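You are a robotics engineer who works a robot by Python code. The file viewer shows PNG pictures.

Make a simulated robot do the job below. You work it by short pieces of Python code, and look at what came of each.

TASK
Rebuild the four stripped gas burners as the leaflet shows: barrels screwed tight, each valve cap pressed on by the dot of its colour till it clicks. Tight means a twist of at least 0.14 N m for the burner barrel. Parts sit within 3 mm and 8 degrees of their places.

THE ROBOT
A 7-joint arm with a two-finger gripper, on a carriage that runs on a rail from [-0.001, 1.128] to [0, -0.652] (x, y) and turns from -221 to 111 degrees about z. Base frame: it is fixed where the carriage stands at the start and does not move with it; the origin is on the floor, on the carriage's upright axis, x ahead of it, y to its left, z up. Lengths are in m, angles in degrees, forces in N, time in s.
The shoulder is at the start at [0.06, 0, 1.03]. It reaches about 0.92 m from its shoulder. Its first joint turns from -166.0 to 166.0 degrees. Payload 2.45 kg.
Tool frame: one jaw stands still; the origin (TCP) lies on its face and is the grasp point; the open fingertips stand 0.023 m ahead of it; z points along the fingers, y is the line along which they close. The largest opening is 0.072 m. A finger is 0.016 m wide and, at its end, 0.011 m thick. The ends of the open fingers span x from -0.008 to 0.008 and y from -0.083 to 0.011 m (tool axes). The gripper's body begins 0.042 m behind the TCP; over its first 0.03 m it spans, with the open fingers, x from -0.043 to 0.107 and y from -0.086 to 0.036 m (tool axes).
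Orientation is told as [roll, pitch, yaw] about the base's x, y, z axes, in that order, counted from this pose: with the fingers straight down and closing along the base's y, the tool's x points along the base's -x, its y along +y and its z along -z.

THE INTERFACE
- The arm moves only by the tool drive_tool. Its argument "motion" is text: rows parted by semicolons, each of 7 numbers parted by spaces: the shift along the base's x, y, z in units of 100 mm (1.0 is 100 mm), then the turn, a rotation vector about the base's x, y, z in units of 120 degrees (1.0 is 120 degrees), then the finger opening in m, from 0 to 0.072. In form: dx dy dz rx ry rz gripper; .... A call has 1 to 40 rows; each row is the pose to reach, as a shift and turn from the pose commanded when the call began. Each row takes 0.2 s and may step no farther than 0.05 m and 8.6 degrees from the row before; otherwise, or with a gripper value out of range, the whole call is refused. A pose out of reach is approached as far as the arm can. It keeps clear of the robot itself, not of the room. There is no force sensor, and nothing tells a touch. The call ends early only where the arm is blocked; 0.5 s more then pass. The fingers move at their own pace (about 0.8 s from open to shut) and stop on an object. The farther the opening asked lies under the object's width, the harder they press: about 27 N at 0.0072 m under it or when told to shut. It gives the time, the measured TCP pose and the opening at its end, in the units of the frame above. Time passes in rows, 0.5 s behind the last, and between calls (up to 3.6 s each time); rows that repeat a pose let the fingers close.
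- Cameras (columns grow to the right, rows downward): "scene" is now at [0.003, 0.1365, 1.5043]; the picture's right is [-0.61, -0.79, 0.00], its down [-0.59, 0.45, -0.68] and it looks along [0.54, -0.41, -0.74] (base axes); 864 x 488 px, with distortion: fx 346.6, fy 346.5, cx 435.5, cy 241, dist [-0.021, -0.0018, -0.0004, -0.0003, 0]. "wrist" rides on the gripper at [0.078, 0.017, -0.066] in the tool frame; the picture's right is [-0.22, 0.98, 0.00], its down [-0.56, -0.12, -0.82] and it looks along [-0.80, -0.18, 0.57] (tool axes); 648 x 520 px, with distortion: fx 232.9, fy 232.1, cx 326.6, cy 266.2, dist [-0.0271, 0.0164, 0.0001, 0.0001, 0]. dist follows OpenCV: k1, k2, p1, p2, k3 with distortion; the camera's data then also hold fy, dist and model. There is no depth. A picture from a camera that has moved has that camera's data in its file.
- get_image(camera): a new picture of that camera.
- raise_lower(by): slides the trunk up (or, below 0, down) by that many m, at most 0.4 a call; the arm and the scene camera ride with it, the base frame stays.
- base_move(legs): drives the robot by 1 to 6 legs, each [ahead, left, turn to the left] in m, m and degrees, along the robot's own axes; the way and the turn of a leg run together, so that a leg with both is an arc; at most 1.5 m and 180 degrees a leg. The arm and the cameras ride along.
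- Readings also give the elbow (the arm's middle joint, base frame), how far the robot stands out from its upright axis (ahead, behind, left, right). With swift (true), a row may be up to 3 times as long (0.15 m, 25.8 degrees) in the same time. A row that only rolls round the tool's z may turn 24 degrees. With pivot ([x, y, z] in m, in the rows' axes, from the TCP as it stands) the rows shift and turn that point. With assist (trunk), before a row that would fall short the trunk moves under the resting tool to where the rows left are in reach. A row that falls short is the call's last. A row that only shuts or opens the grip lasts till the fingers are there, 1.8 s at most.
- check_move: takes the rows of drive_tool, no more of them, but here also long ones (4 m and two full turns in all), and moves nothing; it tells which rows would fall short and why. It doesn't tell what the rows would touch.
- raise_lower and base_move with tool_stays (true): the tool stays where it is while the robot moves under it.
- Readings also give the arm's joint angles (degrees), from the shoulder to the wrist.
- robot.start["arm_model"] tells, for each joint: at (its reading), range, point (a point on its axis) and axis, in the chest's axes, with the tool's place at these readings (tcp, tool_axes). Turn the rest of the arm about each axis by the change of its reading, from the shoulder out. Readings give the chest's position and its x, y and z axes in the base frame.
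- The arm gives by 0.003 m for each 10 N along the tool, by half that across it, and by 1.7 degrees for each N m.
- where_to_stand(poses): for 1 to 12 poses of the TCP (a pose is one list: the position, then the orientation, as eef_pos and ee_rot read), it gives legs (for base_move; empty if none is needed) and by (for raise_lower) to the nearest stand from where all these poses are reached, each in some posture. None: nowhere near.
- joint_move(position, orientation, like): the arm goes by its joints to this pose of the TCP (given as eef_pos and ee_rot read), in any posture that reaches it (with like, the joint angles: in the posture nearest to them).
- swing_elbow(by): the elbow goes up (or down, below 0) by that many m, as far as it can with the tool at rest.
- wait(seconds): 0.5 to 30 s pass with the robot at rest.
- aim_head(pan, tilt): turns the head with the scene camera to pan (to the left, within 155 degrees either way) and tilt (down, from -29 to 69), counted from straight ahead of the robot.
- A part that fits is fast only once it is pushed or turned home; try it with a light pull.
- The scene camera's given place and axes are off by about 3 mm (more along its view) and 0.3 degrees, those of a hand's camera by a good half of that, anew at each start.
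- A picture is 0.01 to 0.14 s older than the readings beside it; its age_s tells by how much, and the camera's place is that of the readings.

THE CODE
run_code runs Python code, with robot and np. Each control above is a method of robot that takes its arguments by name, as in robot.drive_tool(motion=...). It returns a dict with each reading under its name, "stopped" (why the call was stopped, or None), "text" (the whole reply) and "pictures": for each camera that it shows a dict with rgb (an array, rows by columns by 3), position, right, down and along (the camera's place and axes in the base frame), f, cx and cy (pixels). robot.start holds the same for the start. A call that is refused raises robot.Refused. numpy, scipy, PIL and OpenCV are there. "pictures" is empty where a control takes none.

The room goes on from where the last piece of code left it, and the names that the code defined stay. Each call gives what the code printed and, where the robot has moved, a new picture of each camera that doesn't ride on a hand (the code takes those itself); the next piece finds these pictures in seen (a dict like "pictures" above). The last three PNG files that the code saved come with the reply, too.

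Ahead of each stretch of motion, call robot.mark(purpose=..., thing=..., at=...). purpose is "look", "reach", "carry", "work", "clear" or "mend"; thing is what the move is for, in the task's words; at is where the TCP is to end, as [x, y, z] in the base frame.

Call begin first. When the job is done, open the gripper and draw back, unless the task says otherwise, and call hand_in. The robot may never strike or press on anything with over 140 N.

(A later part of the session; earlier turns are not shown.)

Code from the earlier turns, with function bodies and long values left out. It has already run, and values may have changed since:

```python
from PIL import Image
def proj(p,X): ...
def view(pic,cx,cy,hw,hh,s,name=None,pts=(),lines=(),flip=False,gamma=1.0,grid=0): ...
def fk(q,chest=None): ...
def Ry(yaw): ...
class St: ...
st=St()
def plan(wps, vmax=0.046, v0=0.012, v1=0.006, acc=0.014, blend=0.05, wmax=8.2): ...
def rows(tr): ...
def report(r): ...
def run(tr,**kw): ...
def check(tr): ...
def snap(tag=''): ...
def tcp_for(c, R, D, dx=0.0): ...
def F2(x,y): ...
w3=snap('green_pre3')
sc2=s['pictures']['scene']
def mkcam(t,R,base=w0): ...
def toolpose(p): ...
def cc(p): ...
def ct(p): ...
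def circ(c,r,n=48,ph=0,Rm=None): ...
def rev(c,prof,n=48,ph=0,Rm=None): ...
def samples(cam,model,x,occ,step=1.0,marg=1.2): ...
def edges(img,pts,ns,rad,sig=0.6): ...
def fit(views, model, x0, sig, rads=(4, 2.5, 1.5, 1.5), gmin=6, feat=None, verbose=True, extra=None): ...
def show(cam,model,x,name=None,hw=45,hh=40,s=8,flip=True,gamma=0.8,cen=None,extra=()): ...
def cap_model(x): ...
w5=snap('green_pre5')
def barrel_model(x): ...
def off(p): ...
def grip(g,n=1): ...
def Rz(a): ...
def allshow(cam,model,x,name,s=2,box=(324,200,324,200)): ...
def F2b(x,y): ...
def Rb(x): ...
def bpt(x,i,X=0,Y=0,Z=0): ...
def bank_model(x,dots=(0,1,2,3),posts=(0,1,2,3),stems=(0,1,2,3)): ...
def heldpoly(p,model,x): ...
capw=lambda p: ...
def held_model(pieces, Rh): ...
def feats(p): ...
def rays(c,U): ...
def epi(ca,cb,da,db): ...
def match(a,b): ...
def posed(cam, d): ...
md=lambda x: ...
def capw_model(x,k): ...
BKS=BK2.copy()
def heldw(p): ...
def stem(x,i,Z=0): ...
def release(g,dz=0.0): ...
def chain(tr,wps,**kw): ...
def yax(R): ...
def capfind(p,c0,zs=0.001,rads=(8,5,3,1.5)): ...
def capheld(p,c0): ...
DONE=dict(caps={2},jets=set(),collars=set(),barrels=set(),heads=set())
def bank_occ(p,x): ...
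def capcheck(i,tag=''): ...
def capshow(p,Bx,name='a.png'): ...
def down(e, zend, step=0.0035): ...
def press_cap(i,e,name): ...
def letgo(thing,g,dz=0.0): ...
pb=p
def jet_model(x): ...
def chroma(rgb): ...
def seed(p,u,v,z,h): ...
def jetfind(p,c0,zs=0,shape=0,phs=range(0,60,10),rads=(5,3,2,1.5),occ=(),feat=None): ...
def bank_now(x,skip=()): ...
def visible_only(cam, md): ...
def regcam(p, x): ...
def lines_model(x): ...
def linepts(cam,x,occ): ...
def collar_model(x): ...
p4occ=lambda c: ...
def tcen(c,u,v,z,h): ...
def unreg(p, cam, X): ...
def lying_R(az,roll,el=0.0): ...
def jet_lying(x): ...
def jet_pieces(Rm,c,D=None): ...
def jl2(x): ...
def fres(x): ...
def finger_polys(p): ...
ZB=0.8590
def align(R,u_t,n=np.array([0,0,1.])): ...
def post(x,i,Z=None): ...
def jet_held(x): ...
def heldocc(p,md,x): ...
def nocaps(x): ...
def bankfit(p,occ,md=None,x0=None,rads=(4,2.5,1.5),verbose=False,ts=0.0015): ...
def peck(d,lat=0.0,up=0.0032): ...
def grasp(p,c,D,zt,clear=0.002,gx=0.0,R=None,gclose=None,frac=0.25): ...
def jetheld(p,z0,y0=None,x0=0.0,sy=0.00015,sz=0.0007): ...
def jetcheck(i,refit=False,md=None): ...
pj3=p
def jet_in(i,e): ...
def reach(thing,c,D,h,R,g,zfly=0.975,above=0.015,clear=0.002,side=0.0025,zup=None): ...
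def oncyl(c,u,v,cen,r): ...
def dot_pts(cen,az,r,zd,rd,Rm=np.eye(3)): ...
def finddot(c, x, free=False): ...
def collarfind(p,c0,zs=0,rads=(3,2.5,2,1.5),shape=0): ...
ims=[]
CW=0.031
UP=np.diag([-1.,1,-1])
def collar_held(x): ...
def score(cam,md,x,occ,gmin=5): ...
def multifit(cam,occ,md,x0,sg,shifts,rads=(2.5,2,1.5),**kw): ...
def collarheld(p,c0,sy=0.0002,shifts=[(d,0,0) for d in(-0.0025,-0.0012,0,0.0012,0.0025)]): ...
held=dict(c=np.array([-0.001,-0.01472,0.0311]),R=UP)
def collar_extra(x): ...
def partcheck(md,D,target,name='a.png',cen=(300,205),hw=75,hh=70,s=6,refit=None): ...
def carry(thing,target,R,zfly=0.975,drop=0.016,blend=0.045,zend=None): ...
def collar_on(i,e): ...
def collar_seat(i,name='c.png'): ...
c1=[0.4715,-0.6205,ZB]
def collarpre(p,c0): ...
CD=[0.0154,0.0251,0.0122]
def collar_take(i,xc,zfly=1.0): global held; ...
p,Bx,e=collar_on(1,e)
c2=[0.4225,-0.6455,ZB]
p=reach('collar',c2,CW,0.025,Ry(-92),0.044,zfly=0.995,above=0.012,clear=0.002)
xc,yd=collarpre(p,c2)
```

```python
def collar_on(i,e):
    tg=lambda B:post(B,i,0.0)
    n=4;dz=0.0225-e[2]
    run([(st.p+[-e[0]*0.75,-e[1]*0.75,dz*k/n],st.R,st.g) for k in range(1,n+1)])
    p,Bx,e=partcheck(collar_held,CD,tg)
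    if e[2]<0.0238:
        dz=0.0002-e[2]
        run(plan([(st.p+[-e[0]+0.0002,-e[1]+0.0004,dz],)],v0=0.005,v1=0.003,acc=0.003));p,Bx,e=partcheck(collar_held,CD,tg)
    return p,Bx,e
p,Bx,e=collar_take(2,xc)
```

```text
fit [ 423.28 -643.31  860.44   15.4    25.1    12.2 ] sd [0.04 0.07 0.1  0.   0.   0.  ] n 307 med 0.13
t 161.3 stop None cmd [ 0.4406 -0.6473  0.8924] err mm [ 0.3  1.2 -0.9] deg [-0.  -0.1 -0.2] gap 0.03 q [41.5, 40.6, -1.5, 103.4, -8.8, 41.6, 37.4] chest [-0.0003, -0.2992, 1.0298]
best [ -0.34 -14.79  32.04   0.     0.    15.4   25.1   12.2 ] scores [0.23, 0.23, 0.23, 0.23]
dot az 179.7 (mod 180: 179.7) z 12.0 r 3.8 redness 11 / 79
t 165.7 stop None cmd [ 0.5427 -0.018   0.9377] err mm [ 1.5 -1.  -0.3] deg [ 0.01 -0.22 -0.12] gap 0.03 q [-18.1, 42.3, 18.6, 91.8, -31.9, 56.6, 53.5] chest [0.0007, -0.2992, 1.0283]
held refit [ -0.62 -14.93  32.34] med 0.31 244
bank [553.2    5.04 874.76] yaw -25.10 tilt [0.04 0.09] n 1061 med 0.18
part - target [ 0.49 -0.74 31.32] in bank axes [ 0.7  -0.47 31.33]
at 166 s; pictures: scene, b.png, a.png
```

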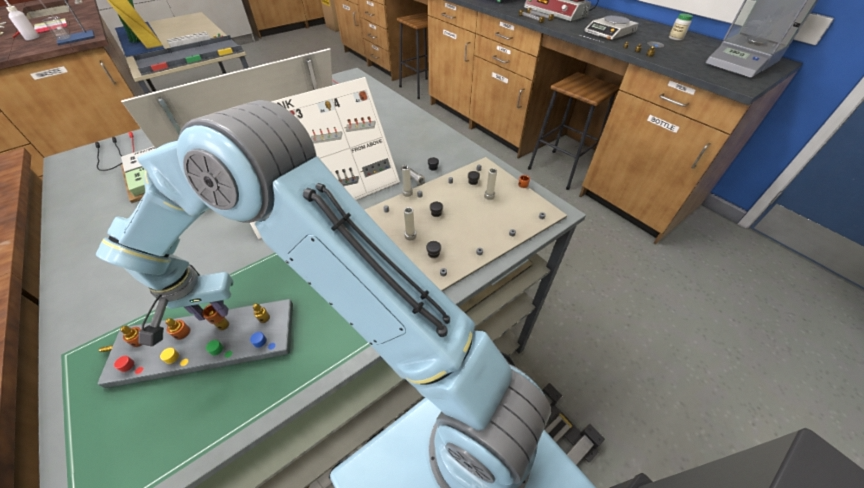

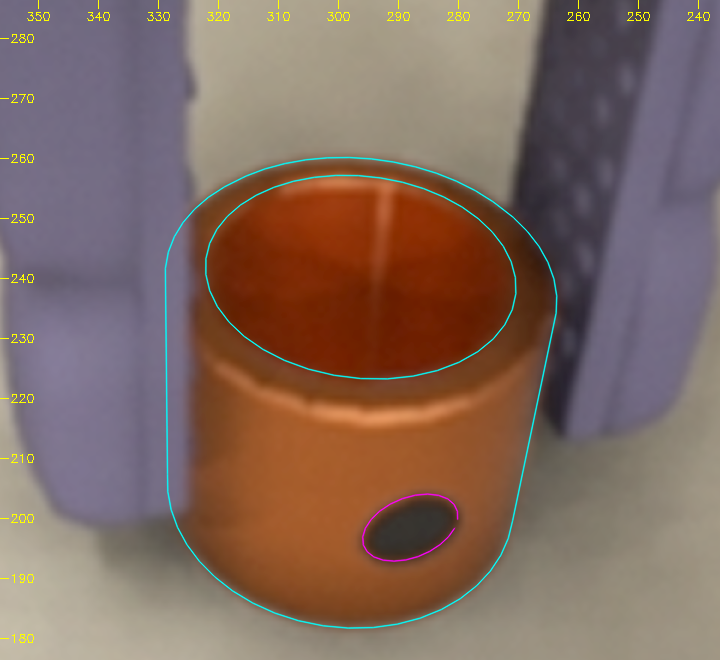

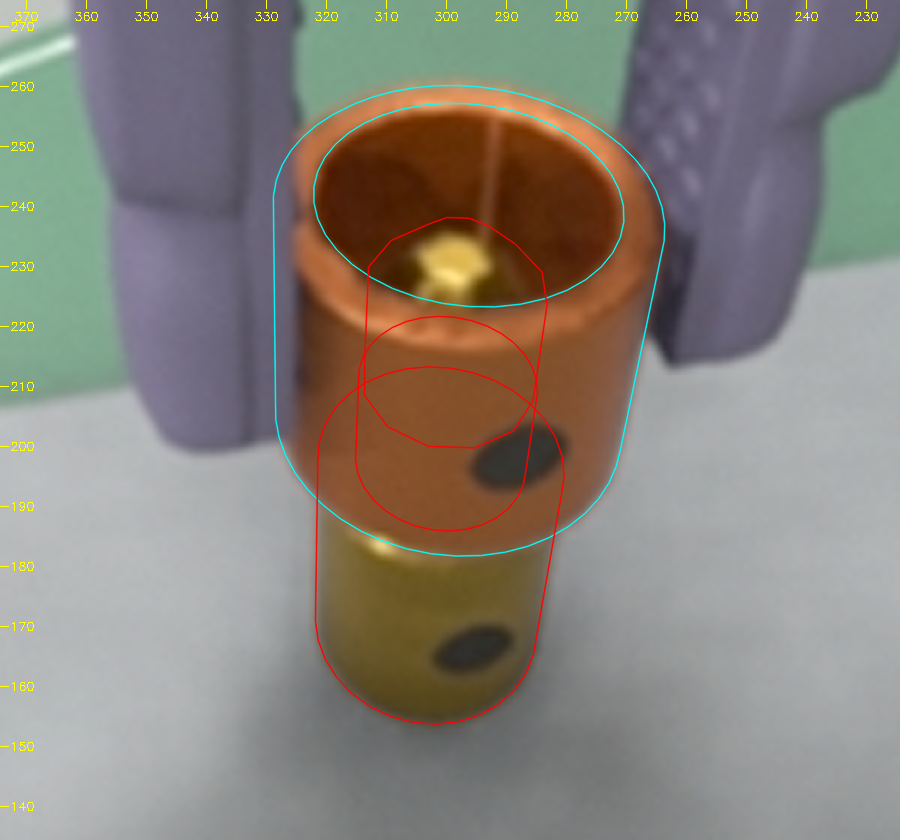

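```python
p,Bx,e=collar_on(2,e)
assert e[2]<0.002
Image.open('a.png').save('b.png')
DONE['collars'].add(2)
letgo('collar',0.044);collar_seat(2)
def reach(thing,c,D,h,R,g,zfly=0.975,above=0.015,clear=0.002,side=0.0025,zup=None,zend=None,blend=0.05):
    pre=np.array(c)+[0,0,h+above+0.023]+yax(R)*(D/2+clear)
    s0=st.p+yax(st.R)*side+[0,0,0.001];up=s0.copy();up[2]=max(zup or zfly,st.p[2]+0.02)
    tr=chain([(s0,st.R,st.g)],[(up,),(np.r_[pre[:2],zend or max(zfly,pre[2]+0.03)],R,g),(pre,)],blend=blend,v1=0.005,acc=0.012)
    ck=robot.check_move(motion=rows(tr[:40]))['text'];assert ck.startswith('every row'),ck
    robot.mark(purpose='reach',thing=thing,at=(pre-[0,0,above+0.01]).round(3).tolist())
    r=run(tr);return snap(thing+'_pre')
c3=[0.492,-0.8705,ZB]
p=reach('collar',c3,CW,0.025,Ry(81),0.044,zfly=0.997,above=0.012,clear=0.002)
xc,yd=collarpre(p,c3)
```

```text
t 166.7 stop None cmd [ 0.5423 -0.0175  0.9288] err mm [ 1.5  0.6 -0.4] deg [-0.08 -0.18 -0.12] gap 0.03 q [-18.4, 43.1, 18.4, 92.0, -31.9, 55.5, 54.1] chest [0.0005, -0.2992, 1.0283]
bank [554.06   3.95 875.8 ] yaw -25.12 tilt [-0.01 -0.02] n 1080 med 0.18
part - target [ 0.39  0.62 22.12] in bank axes [ 0.1   0.72 22.12]
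t 168.0 stop None cmd [ 0.5421 -0.0177  0.9069] err mm [1.4 0.7 1.7] deg [-0.08 -0.18 -0.12] gap 0.03 q [-18.8, 44.9, 17.7, 92.8, -31.7, 52.5, 55.6] chest [0.0006, -0.2992, 1.0283]
bank [553.74   3.56 874.82] yaw -25.18 tilt [-0.01  0.05] n 1077 med 0.21
part - target [-0.03  0.6   0.47] in bank axes [-0.28  0.53  0.47]
t 168.5 stop None cmd [ 0.5421 -0.0177  0.9069] err mm [1.3 0.7 1.6] deg [ 0.01 -0.22 -0.12] gap 0.0442 q [-18.8, 44.9, 17.7, 92.8, -31.7, 52.5, 55.6] chest [0.0006, -0.2992, 1.0283]
bank [553.69   3.53 874.75] yaw -25.18 tilt [-0.02  0.09] n 1077 med 0.21
collar seat [-0.21  0.01  0.2 ] [15.43 25.41]
dot az 154.8 (mod 180: 154.8) z 12.0 r 3.8 redness 7 / 49
hole off by -0.1 deg
t 174.1 stop None cmd [ 0.4747 -0.8678  0.919 ] err mm [ 0.9  2.  -0.4] deg [ 0.17 -0.23  0.1 ] gap 0.0442 q [63.6, 67.1, 30.1, 44.0, -54.3, 88.1, -149.3] chest [0.0006, -0.2993, 1.0279]
best [ 492.67 -874.21  859.38   15.4    25.1    12.2 ] scores [0.44, 0.44, 0.76, 0.76]
dot az 263.3 (mod 180: 83.3) z 11.8 r 3.7 redness 8 / 49
at 174 s; pictures: scene, b.png, c.png, a.png
```

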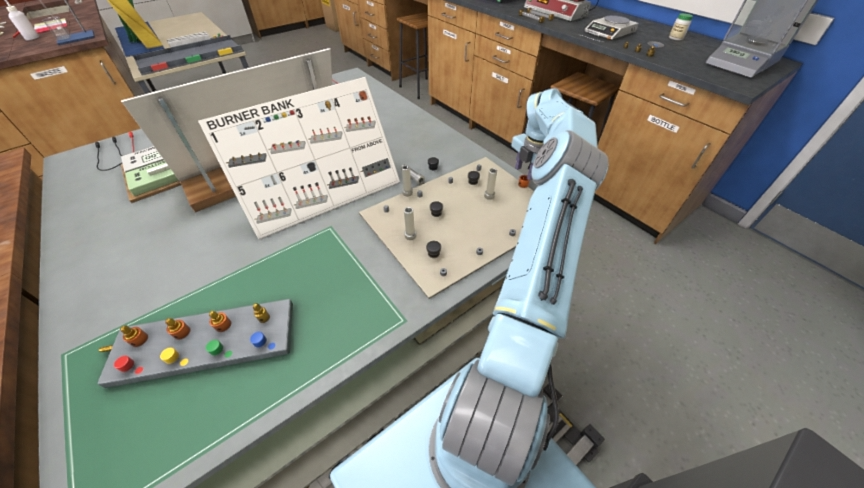

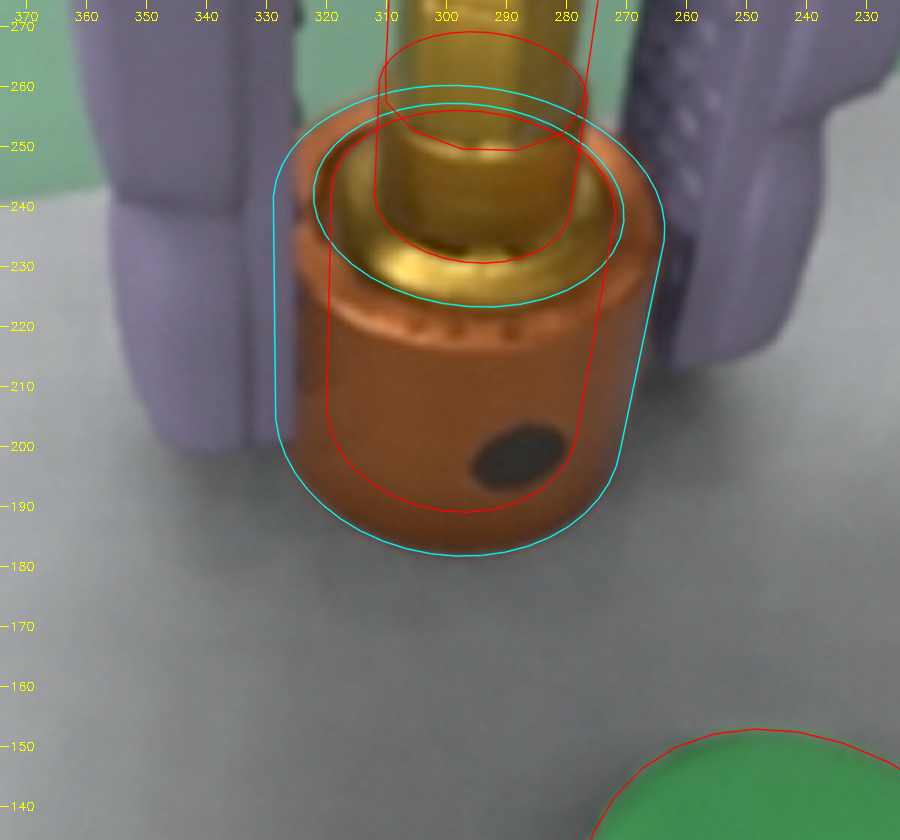

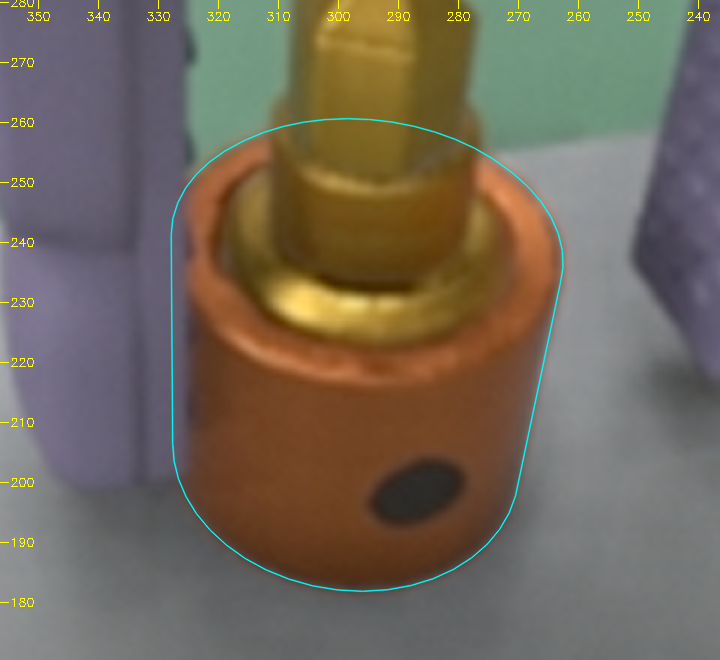

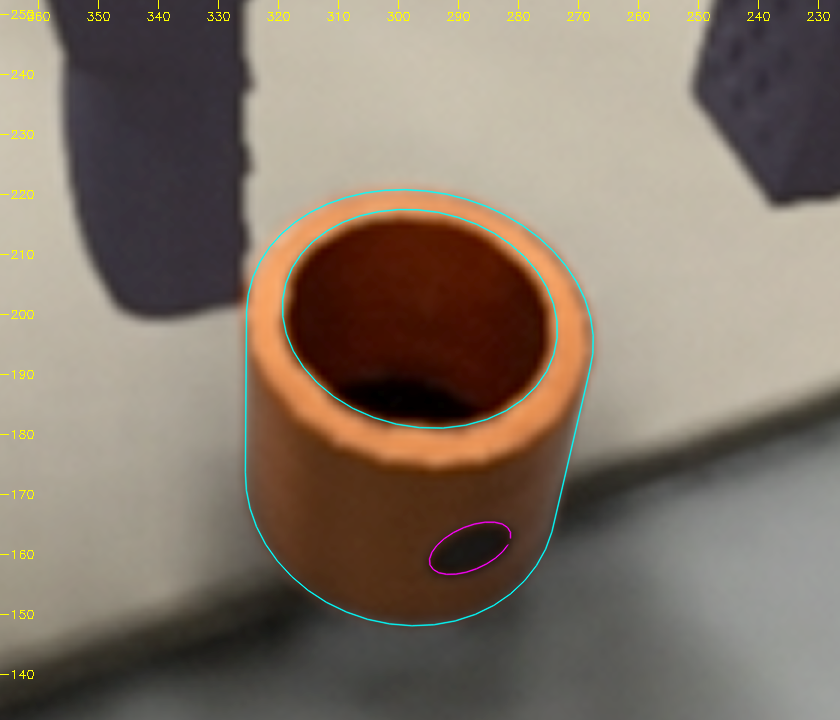

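```python
pc3=p
view(pc3,324,260,324,260,2,'c.png',flip=True)
p,Bx,e=collar_take(3,xc,zfly=1.003)
```

```text
fit [ 492.67 -874.2   859.38   15.4    25.1    12.2 ] sd [0.06 0.09 0.13 0.   0.   0.  ] n 326 med 0.35
t 176.0 stop None cmd [ 0.4736 -0.8696  0.8927] err mm [1.1 1.2 0.1] deg [ 0.17 -0.23  0.1 ] gap 0.0301 q [63.8, 69.0, 30.0, 44.4, -53.8, 85.3, -148.0] chest [0.0006, -0.2992, 1.0279]
best [ -0.75 -14.8   33.97   0.     0.    15.4   25.1   12.2 ] scores [0.43, 0.43, 0.43, 0.43]
dot az 182.5 (mod 180: 2.5) z 12.0 r 3.8 redness 8 / 43
t 181.3 stop None cmd [ 0.509  -0.0906  0.9396] err mm [3.  1.1 0.4] deg [0.13 0.04 0.17] gap 0.0301 q [-10.7, 35.5, 19.8, 105.8, -29.8, 48.4, 55.0] chest [0.0001, -0.3009, 1.0294]
held refit [ -0.94 -14.79  34.18] med 0.36 256
bank [553.02   4.31 874.13] yaw -25.29 tilt [-0.29  0.07] n 567 med 0.17
part - target [ 1.73  1.72 30.47] in bank axes [ 0.86  2.14 30.48]
at 181 s; pictures: scene, c.png, b.png, a.png
```

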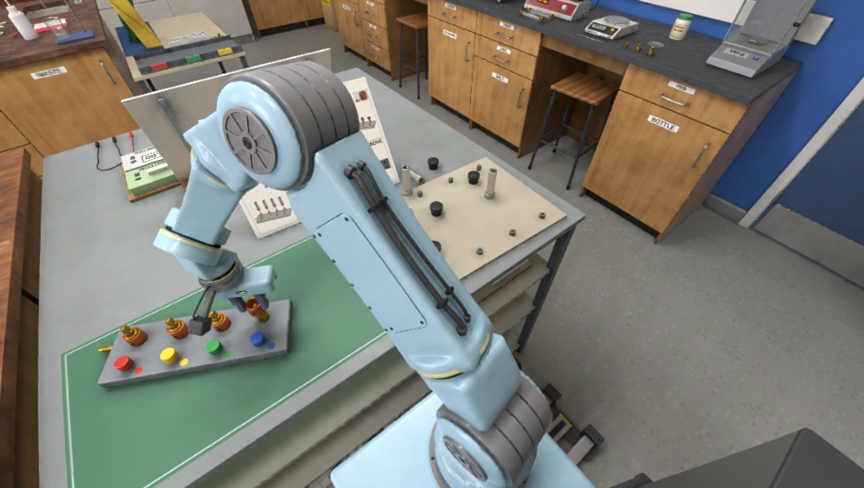

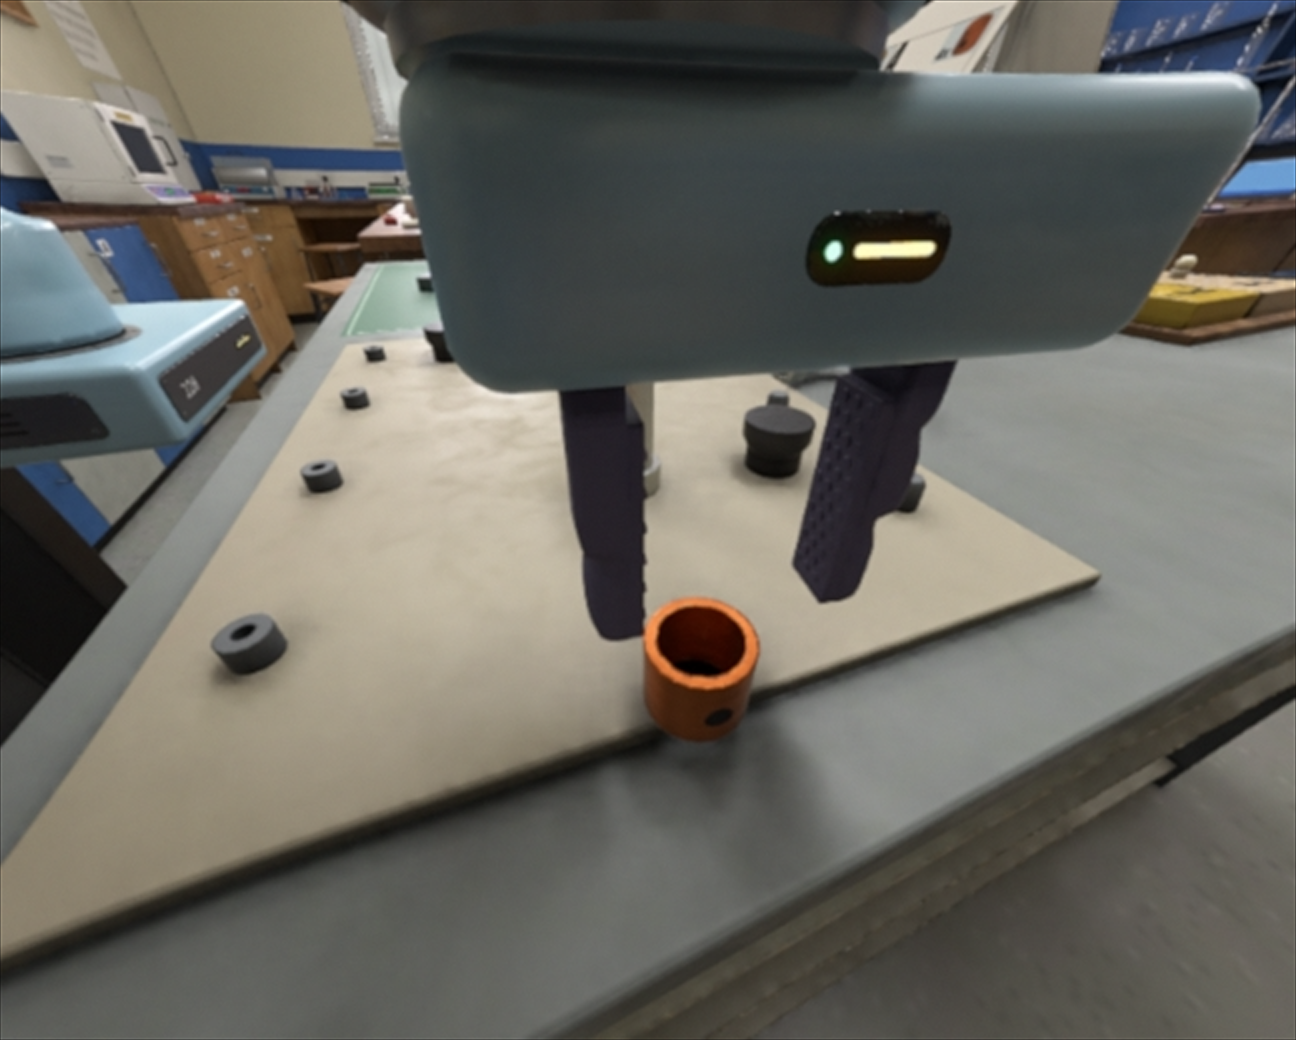

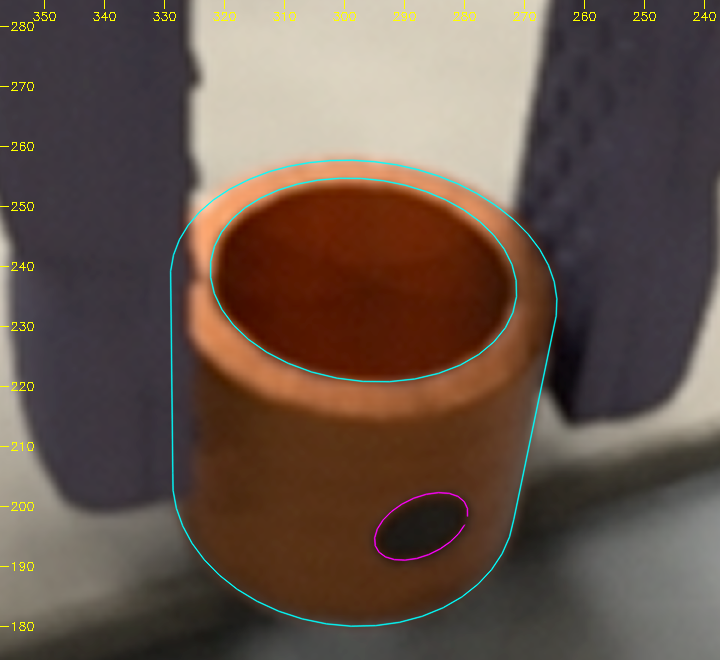

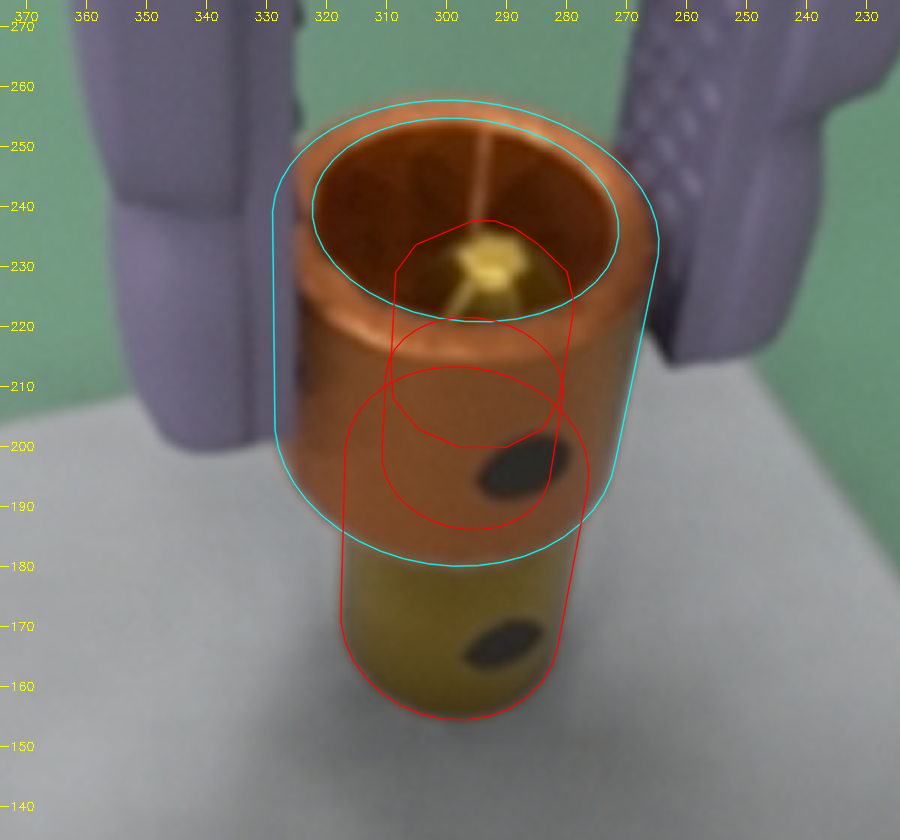

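```python
p,Bx,e=collar_on(3,e)
assert e[2]<0.002
DONE['collars'].add(3)
letgo('collar',0.044);pcs=collar_seat(3)
BD=[0.0112,0.09,0.0147,0.0115]
def barrel_model(x): # x,y,z0,r,h,rn,hn
    return [dict(X=rev(x[:3],[(x[3],x[6]),(x[3],x[4]-0.0004),(x[3]-0.0004,x[4])]),hid=[1]),dict(X=rev(x[:3],[(x[5],0),(x[5],x[6])]),hid=[0])]
ims=[];BX={}
for nm,q,c0 in (('b3',w3,[0.5165,-0.7525]),('b1',pb,[0.5255,-0.4825]),('b2',pb,[0.673,-0.573]),('b2',pj3,[0.673,-0.573]),('b2',w5,[0.673,-0.573])):
    x=multifit(cc(q),finger_polys(q),barrel_model,[*c0,ZB,*BD],[.004,.004,0,.001,.003,.001,.001],[(a,b) for a in(-.003,0,.003) for b in(-.003,0,.003)],rads=(3,2,1.5));BX[nm]=x
    u=proj(cc(q),x[:3]+[0,0,0.045]);ims.append(show(cc(q),barrel_model,x,hw=50,hh=70,s=4,cen=u))
Image.fromarray(np.vstack([np.hstack(ims[:3]),np.hstack(ims[3:]+[ims[0]*0])])).save('b.png')
```

```text
t 182.4 stop None cmd [ 0.5077 -0.0919  0.9316] err mm [ 1.4 -0.1  0.8] deg [ 0.22 -0.    0.17] gap 0.0301 q [-10.6, 35.9, 19.6, 106.7, -29.6, 46.7, 55.6] chest [0.0001, -0.3008, 1.0294]
bank [553.4    5.78 874.44] yaw -25.21 tilt [-0.23  0.14] n 585 med 0.18
part - target [ 0.1  -0.62 23.98] in bank axes [ 0.34 -0.63 23.98]
Traceback (most recent call last):
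  File "code97", line 3, in <module>
    assert e[2]<0.002
           ^^^^^^^^^^
AssertionError
at 182 s; pictures: scene, a.png
```

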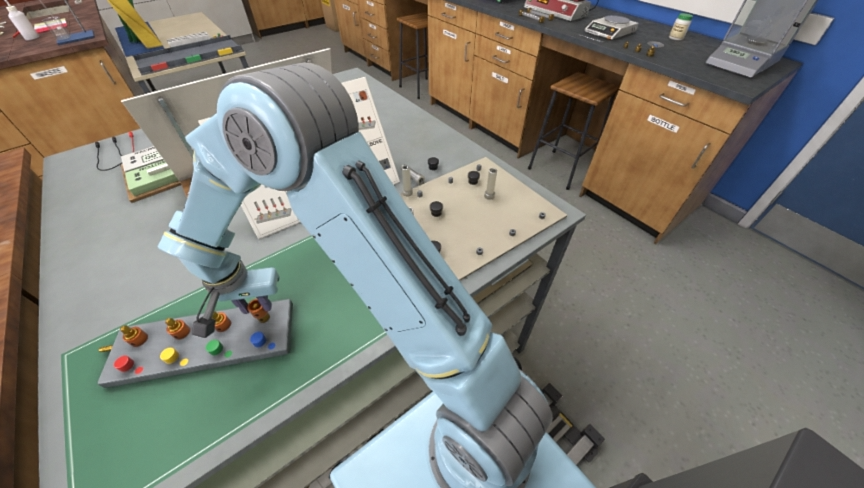

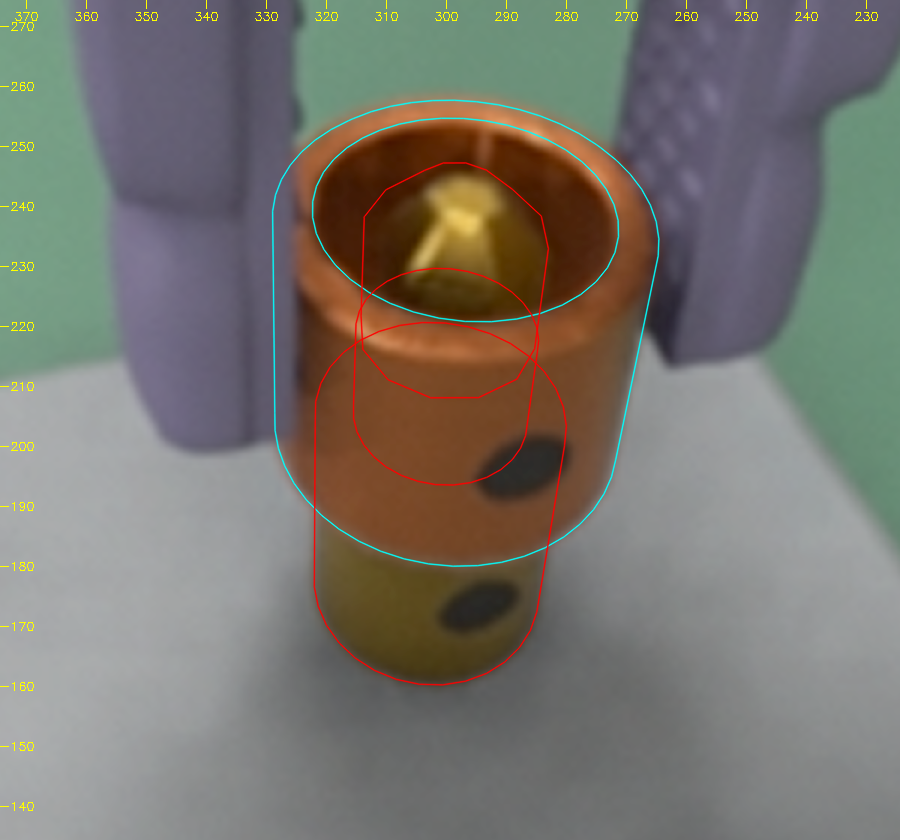

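```python
tg=lambda B:post(B,3,0.0)
r=run([(st.p+[-e[0],-e[1],z],st.R,st.g) for z in(0,-0.002,-0.004)])
p,Bx,e=partcheck(collar_held,CD,tg)
assert e[2]<0.0215
run(plan([(st.p+[-e[0]*0.7,-e[1]*0.7+0.0002,0.0002-e[2]],)],v0=0.005,v1=0.003,acc=0.003));p,Bx,e=partcheck(collar_held,CD,tg)
assert e[2]<0.002
DONE['collars'].add(3)
letgo('collar',0.044);pcs=collar_seat(3)
BD=[0.0112,0.09,0.0147,0.0115]
def barrel_model(x): # x,y,z0,r,h,rn,hn
    return [dict(X=rev(x[:3],[(x[3],x[6]),(x[3],x[4]-0.0004),(x[3]-0.0004,x[4])]),hid=[1]),dict(X=rev(x[:3],[(x[5],0),(x[5],x[6])]),hid=[0])]
ims=[];BX={}
for nm,q,c0 in (('b3',w3,[0.5165,-0.7525]),('b1',pb,[0.5255,-0.4825]),('b2',pb,[0.673,-0.573]),('b2',pj3,[0.673,-0.573]),('b2',w5,[0.673,-0.573])):
    x=multifit(cc(q),finger_polys(q),barrel_model,[*c0,ZB,*BD],[.004,.004,0,.001,.003,.001,.001],[(a,b) for a in(-.003,0,.003) for b in(-.003,0,.003)],rads=(3,2,1.5));BX[nm]=x
    u=proj(cc(q),x[:3]+[0,0,0.045]);ims.append(show(cc(q),barrel_model,x,hw=50,hh=70,s=4,cen=u))
Image.fromarray(np.vstack([np.hstack(ims[:3]),np.hstack(ims[3:]+[ims[0]*0])])).save('b.png')
```

```text
t 183.2 stop None cmd [ 0.5076 -0.0912  0.9276] err mm [2.7 0.1 1.4] deg [0.13 0.04 0.07] gap 0.0301 q [-10.8, 36.3, 19.3, 106.7, -29.7, 46.3, 56.0] chest [0.0001, -0.301, 1.0294]
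bank [554.14   4.85 874.22] yaw -25.26 tilt [-0.2   0.06] n 595 med 0.18
part - target [ 0.06 -0.61 19.8 ] in bank axes [ 0.32 -0.6  19.8 ]
t 184.2 stop None cmd [ 0.5076 -0.0906  0.908 ] err mm [1.  0.8 1.9] deg [0.05 0.09 0.07] gap 0.0301 q [-11.7, 38.2, 18.3, 107.1, -29.9, 43.6, 57.6] chest [-0.0, -0.301, 1.0295]
bank [553.91   5.26 874.18] yaw -25.45 tilt [-0.46 -0.12] n 627 med 0.19
part - target [ 0.11 -0.23  0.69] in bank axes [ 0.2  -0.17  0.69]
t 184.8 stop None cmd [ 0.5076 -0.0906  0.908 ] err mm [2.1 0.4 0.2] deg [ 0.09 -0.05  0.07] gap 0.0439 q [-11.8, 38.3, 18.2, 107.2, -29.9, 43.3, 57.8] chest [-0.0, -0.301, 1.0294]
bank [553.68   4.63 875.32] yaw -25.30 tilt [-0.35 -0.09] n 646 med 0.19
collar seat [ 0.1  -0.06  0.22] [15.33 25.36]
dot az 155.4 (mod 180: 155.4) z 11.8 r 3.8 redness 7 / 45
hole off by 0.7 deg
best [ 513.08 -752.51  859.     11.09   88.4    14.62   11.43] scores [0.3, 0.3, 0.35, 0.53]
best [ 524.56 -482.05  859.     11.14   89.6    14.66   14.05] scores [0.25, 0.26, 0.26, 0.55]
best [ 669.97 -572.84  859.     11.22   90.25   14.46   11.23] scores [0.28, 0.28, 0.28, 0.28]
best [ 668.05 -573.42  859.     11.03   88.5    14.79   12.2 ] scores [0.33, 0.34, 0.34, 0.34]
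best [ 668.95 -574.62  859.     11.03   89.72   14.39   11.81] scores [0.33, 0.34, 0.34, 0.34]
at 185 s; pictures: scene, a.png, c.png, b.png
```

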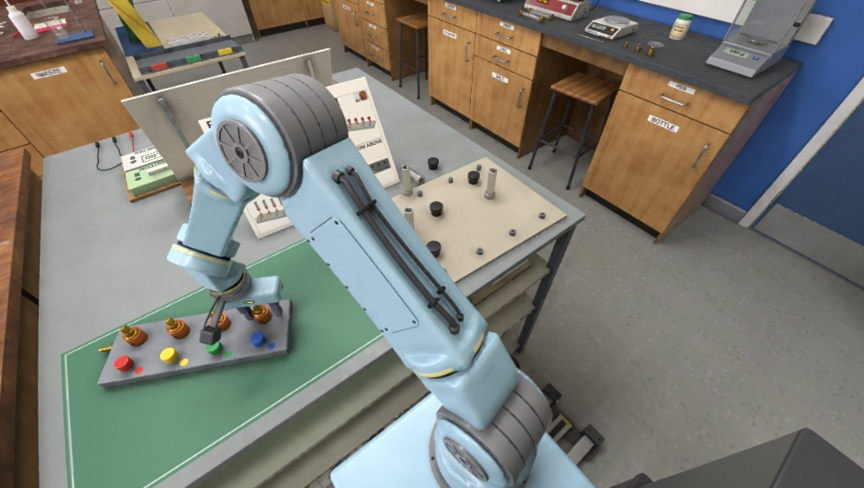

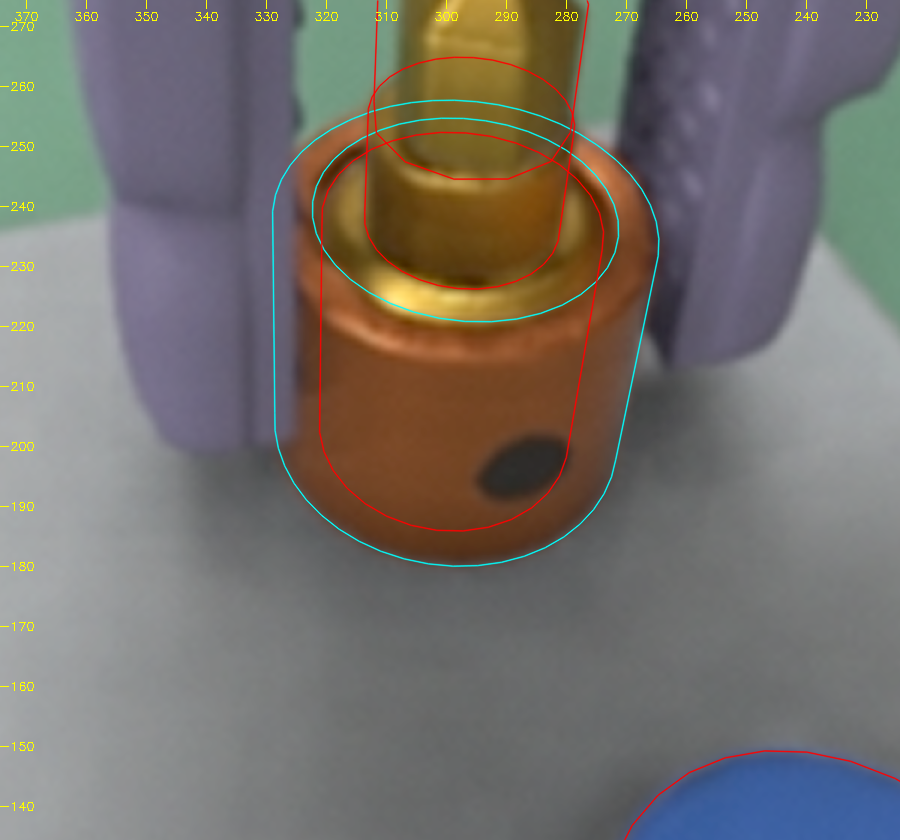

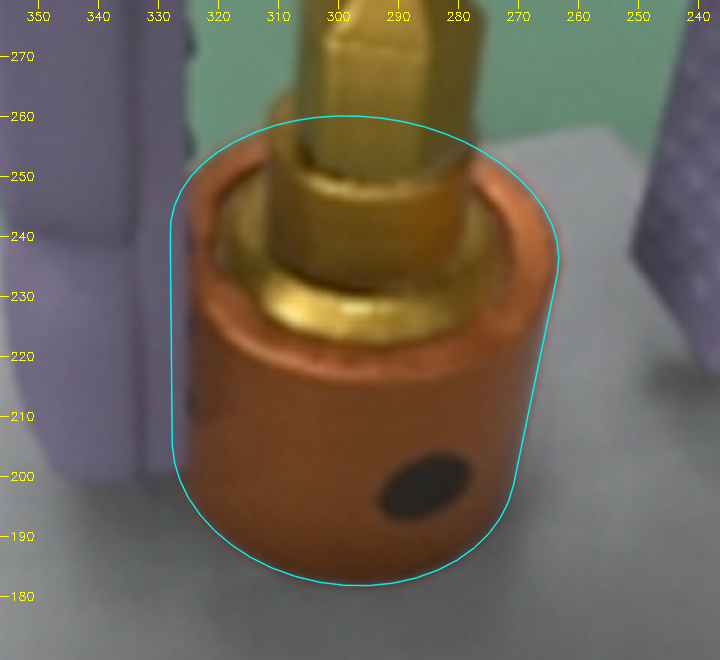

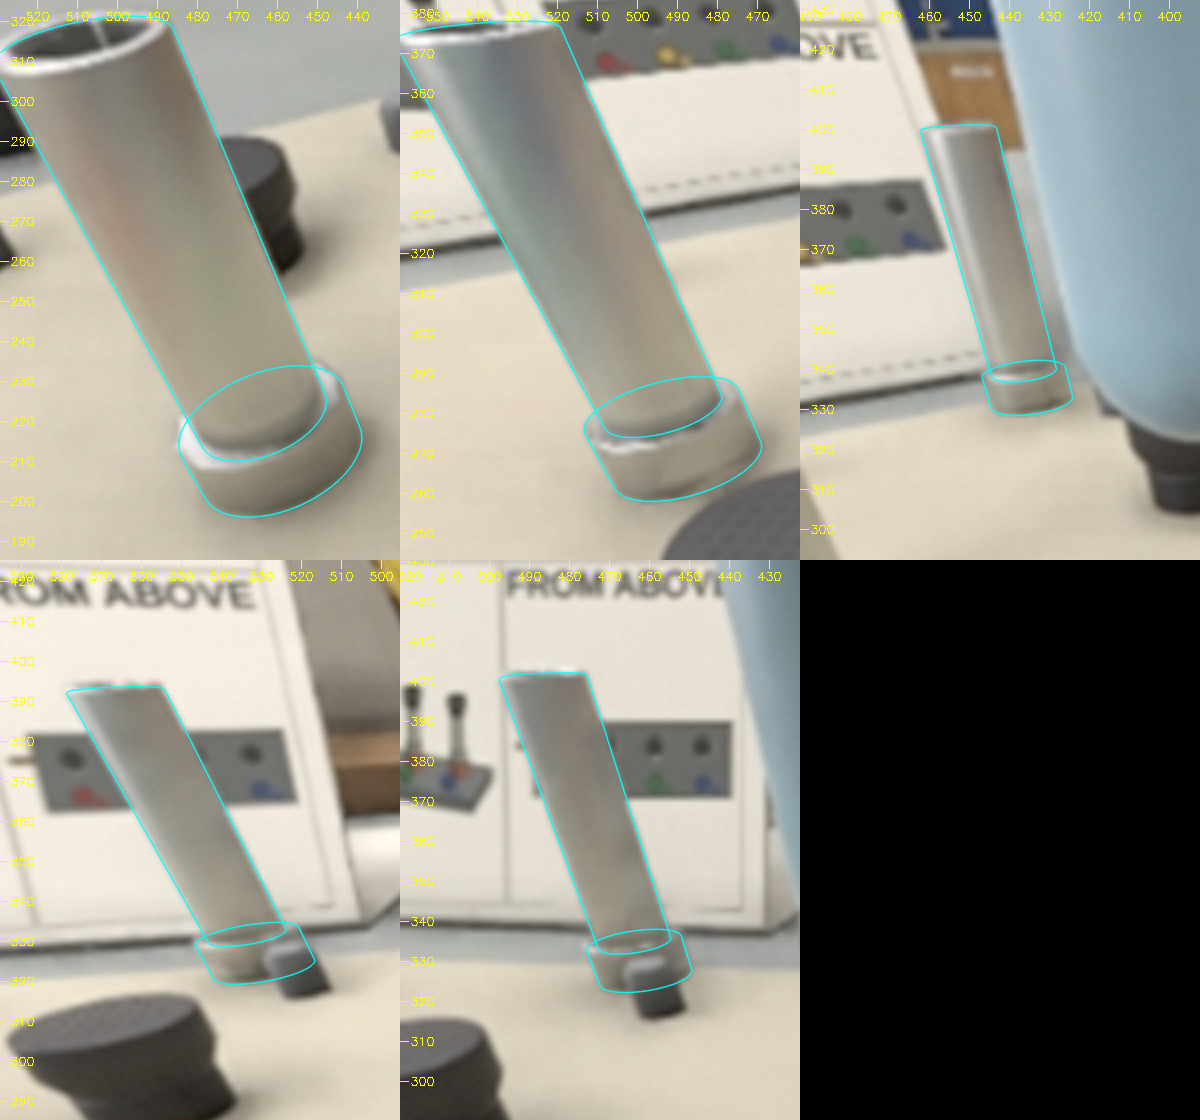

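```python
import inspect
s=robot.get_image(camera='scene')
from PIL import Image
Image.fromarray(s['pictures']['scene']['rgb']).resize((1728,976),Image.LANCZOS).save('scene_now.png')
print(s['text'][:1500])
```

```text
taken
at 185 s; pictures: scene_now.png
```

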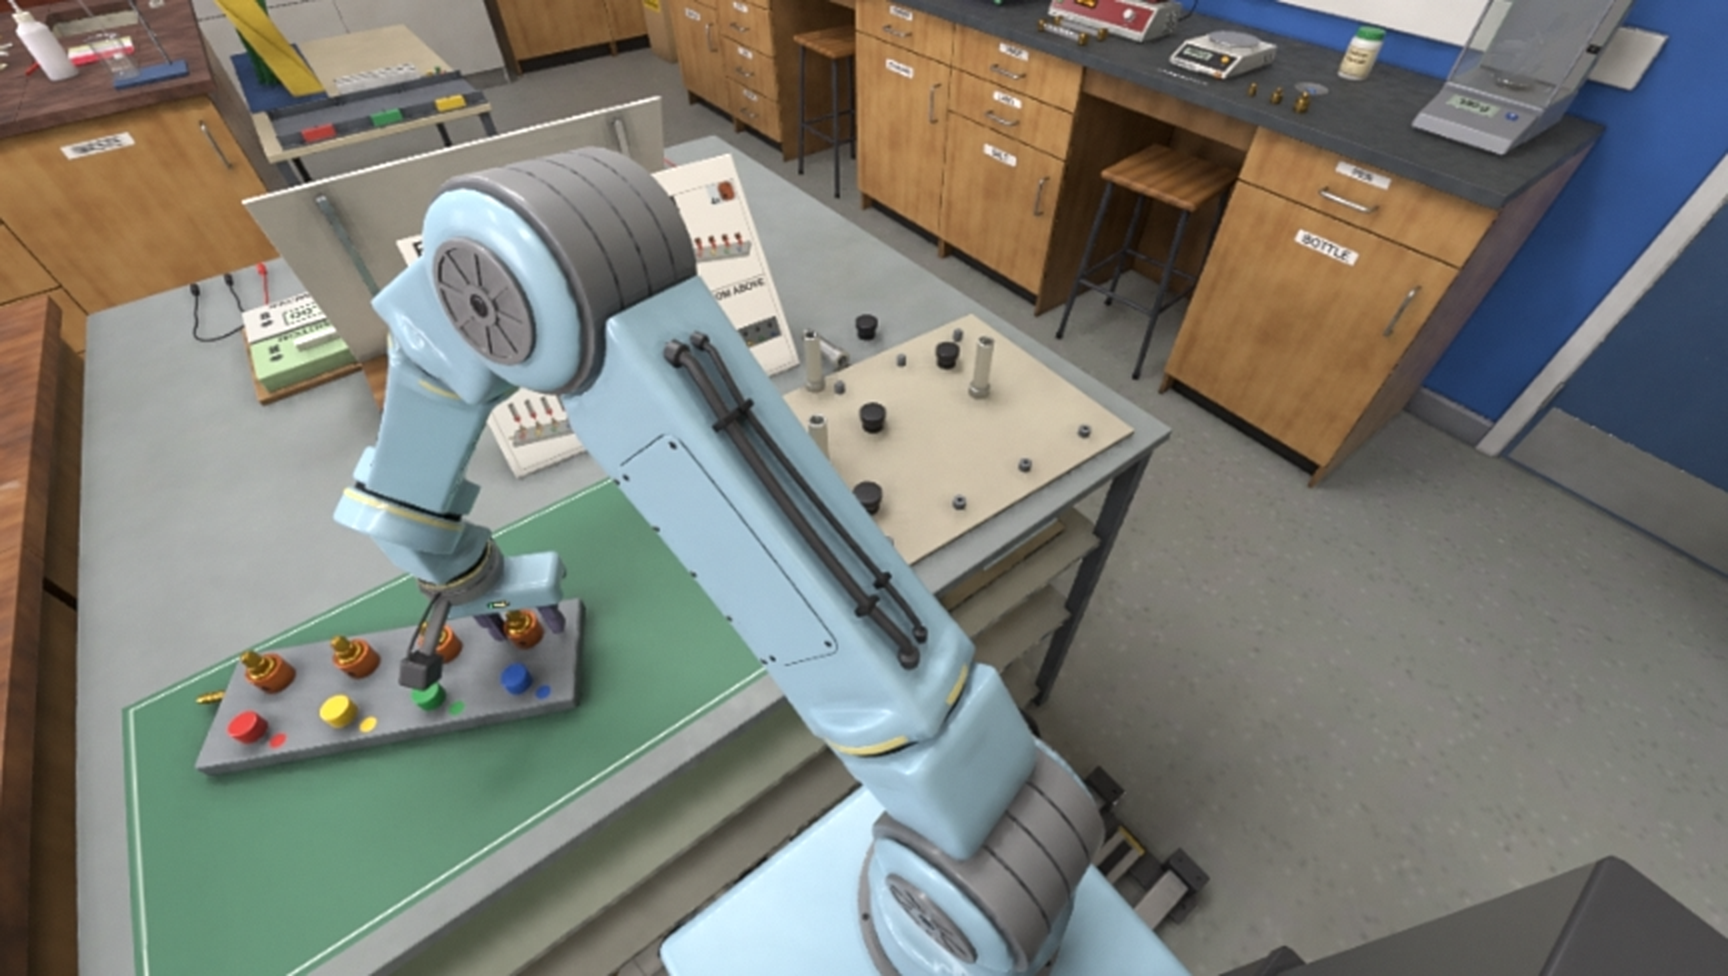

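```python
import os
print(sorted(os.listdir('pics'))[:200])
for nm in ['sc','sc0','sc1','sc2','sc3','sc9','sc11','scx']:
    print(nm,np.round(globals()[nm]['position'],3),np.round(globals()[nm]['along'],2))
view(w3,324,260,324,260,2,'a.png',flip=True,gamma=0.8)
view(pc3,324,260,324,260,2,'b.png',flip=True,gamma=0.8)
view(sc2,432,244,432,244,2,'c.png')
None
```

```text
['000_scene.json', '000_scene.png', '000_wrist.json', '000_wrist.png', '001_scene.json', '001_scene.png', '002_scene.json', '002_scene.png', '003_wrist.json', '003_wrist.png', '005_scene.json', '005_scene.png', '006_wrist.json', '006_wrist.png', '007_scene.json', '007_scene.png', '010_scene.json', '010_scene.png', '021_scene.json', '021_scene.png', '023_wrist.json', '023_wrist.png', '024_scene.json', '024_scene.png', '025_wrist.json', '025_wrist.png', '026_wrist.json', '026_wrist.png', '027_scene.json', '027_scene.png', '029_wrist.json', '029_wrist.png', '030_scene.json', '030_scene.png', '031_wrist.json', '031_wrist.png', '033_wrist.json', '033_wrist.png', '034_scene.json', '034_scene.png', '035_wrist.json', '035_wrist.png', '037_wrist.json', '037_wrist.png', '038_scene.json', '038_scene.png', '039_scene.json', '039_scene.png', '042_wrist.json', '042_wrist.png', '043_scene.json', '043_scene.png', '044_scene.json', '044_scene.png', '046_wrist.json', '046_wrist.png', '047_scene.json', '047_scene.png', '048_wrist.json', '048_wrist.png', '049_scene.json', '049_scene.png', '051_wrist.json', '051_wrist.png', '052_scene.json', '052_scene.png', '053_wrist.json', '053_wrist.png', '055_wrist.json', '055_wrist.png', '056_scene.json', '056_scene.png', '058_wrist.json', '058_wrist.png', '059_scene.json', '059_scene.png', '061_wrist.json', '061_wrist.png', '062_scene.json', '062_scene.png', '065_wrist.json', '065_wrist.png',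 '066_scene.json', '066_scene.png', '068_wrist.json', '068_wrist.png', '069_scene.json', '069_scene.png', '071_wrist.json', '071_wrist.png', '072_scene.json', '072_scene.png', '074_wrist.json', '074_wrist.png', '076_wrist.json', '076_wrist.png', '078_wrist.json', '078_wrist.png', '079_scene.json', '079_scene.png', '082_wrist.json', '082_wrist.png', '083_scene.json', '083_scene.png', '084_wrist.json', '084_wrist.png', '086_wrist.json', '086_wrist.png', '088_wrist.json', '088_wrist.png', '089_scene.json', '089_scene.png', '091_wrist.json', '091_wrist.png', '093_wrist.json', '093_wrist.png', '095_wrist.json', '095_wrist.png', '096_scene.json', '096_scene.png', '099_wrist.json', '099_wrist.png', '100_scene.json', '100_scene.png', '101_wrist.json', '101_wrist.png', '103_wrist.json', '103_wrist.png', '105_wrist.json', '105_wrist.png', '106_scene.json', '106_scene.png', '108_wrist.json', '108_wrist.png', '110_wrist.json', '110_wrist.png', '112_wrist.json', '112_wrist.png', '113_scene.json', '113_scene.png', '116_wrist.json', '116_wrist.png', '117_scene.json', '117_scene.png', '119_wrist.json', '119_wrist.png', '120_scene.json', '120_scene.png', '121_wrist.json', '121_wrist.png', '126_scene.json', '126_scene.png', '128_wrist.json', '128_wrist.png', '130_wrist.json', '130_wrist.png', '131_scene.json', '131_scene.png', '132_wrist.json', '132_wrist.png', '134_wrist.json', '134_wrist.png', '135_scene.json', '135_scene.png', '138_wrist.json', '138_wrist.png', '139_scene.json', '139_scene.png', '140_wrist.json', '140_wrist.png', '142_wrist.json', '142_wrist.png', '143_scene.json', '143_scene.png', '144_wrist.json', '144_wrist.png', '146_wrist.json', '146_wrist.png', '147_scene.json', '147_scene.png', '149_wrist.json', '149_wrist.png', '150_scene.json', '150_scene.png', '152_wrist.json',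 '152_wrist.png', '153_scene.json', '153_scene.png', '155_wrist.json', '155_wrist.png', '156_scene.json', '156_scene.png', '158_wrist.json', '158_wrist.png', '159_scene.json', '159_scene.png', '161_wrist.json', '161_wrist.png', '162_scene.json', '162_scene.png']
sc [0.003 0.136 1.504] [ 0.54 -0.41 -0.74]
sc0 [0.003 0.136 1.504] [ 0.54 -0.41 -0.74]
sc1 [ 0.003 -0.162  1.504] [ 0.54 -0.41 -0.74]
sc2 [ 0.003 -0.163  1.504] [ 0.54 -0.41 -0.74]
sc3 [ 0.003 -0.163  1.504] [ 0.54 -0.41 -0.74]
sc9 [ 0.003 -0.163  1.504] [ 0.54 -0.41 -0.74]
sc11 [ 0.003 -0.163  1.504] [ 0.54 -0.41 -0.74]
scx [ 0.003 -0.163  1.504] [ 0.54 -0.41 -0.74]
at 185 s; pictures: a.png, b.png, c.png
```

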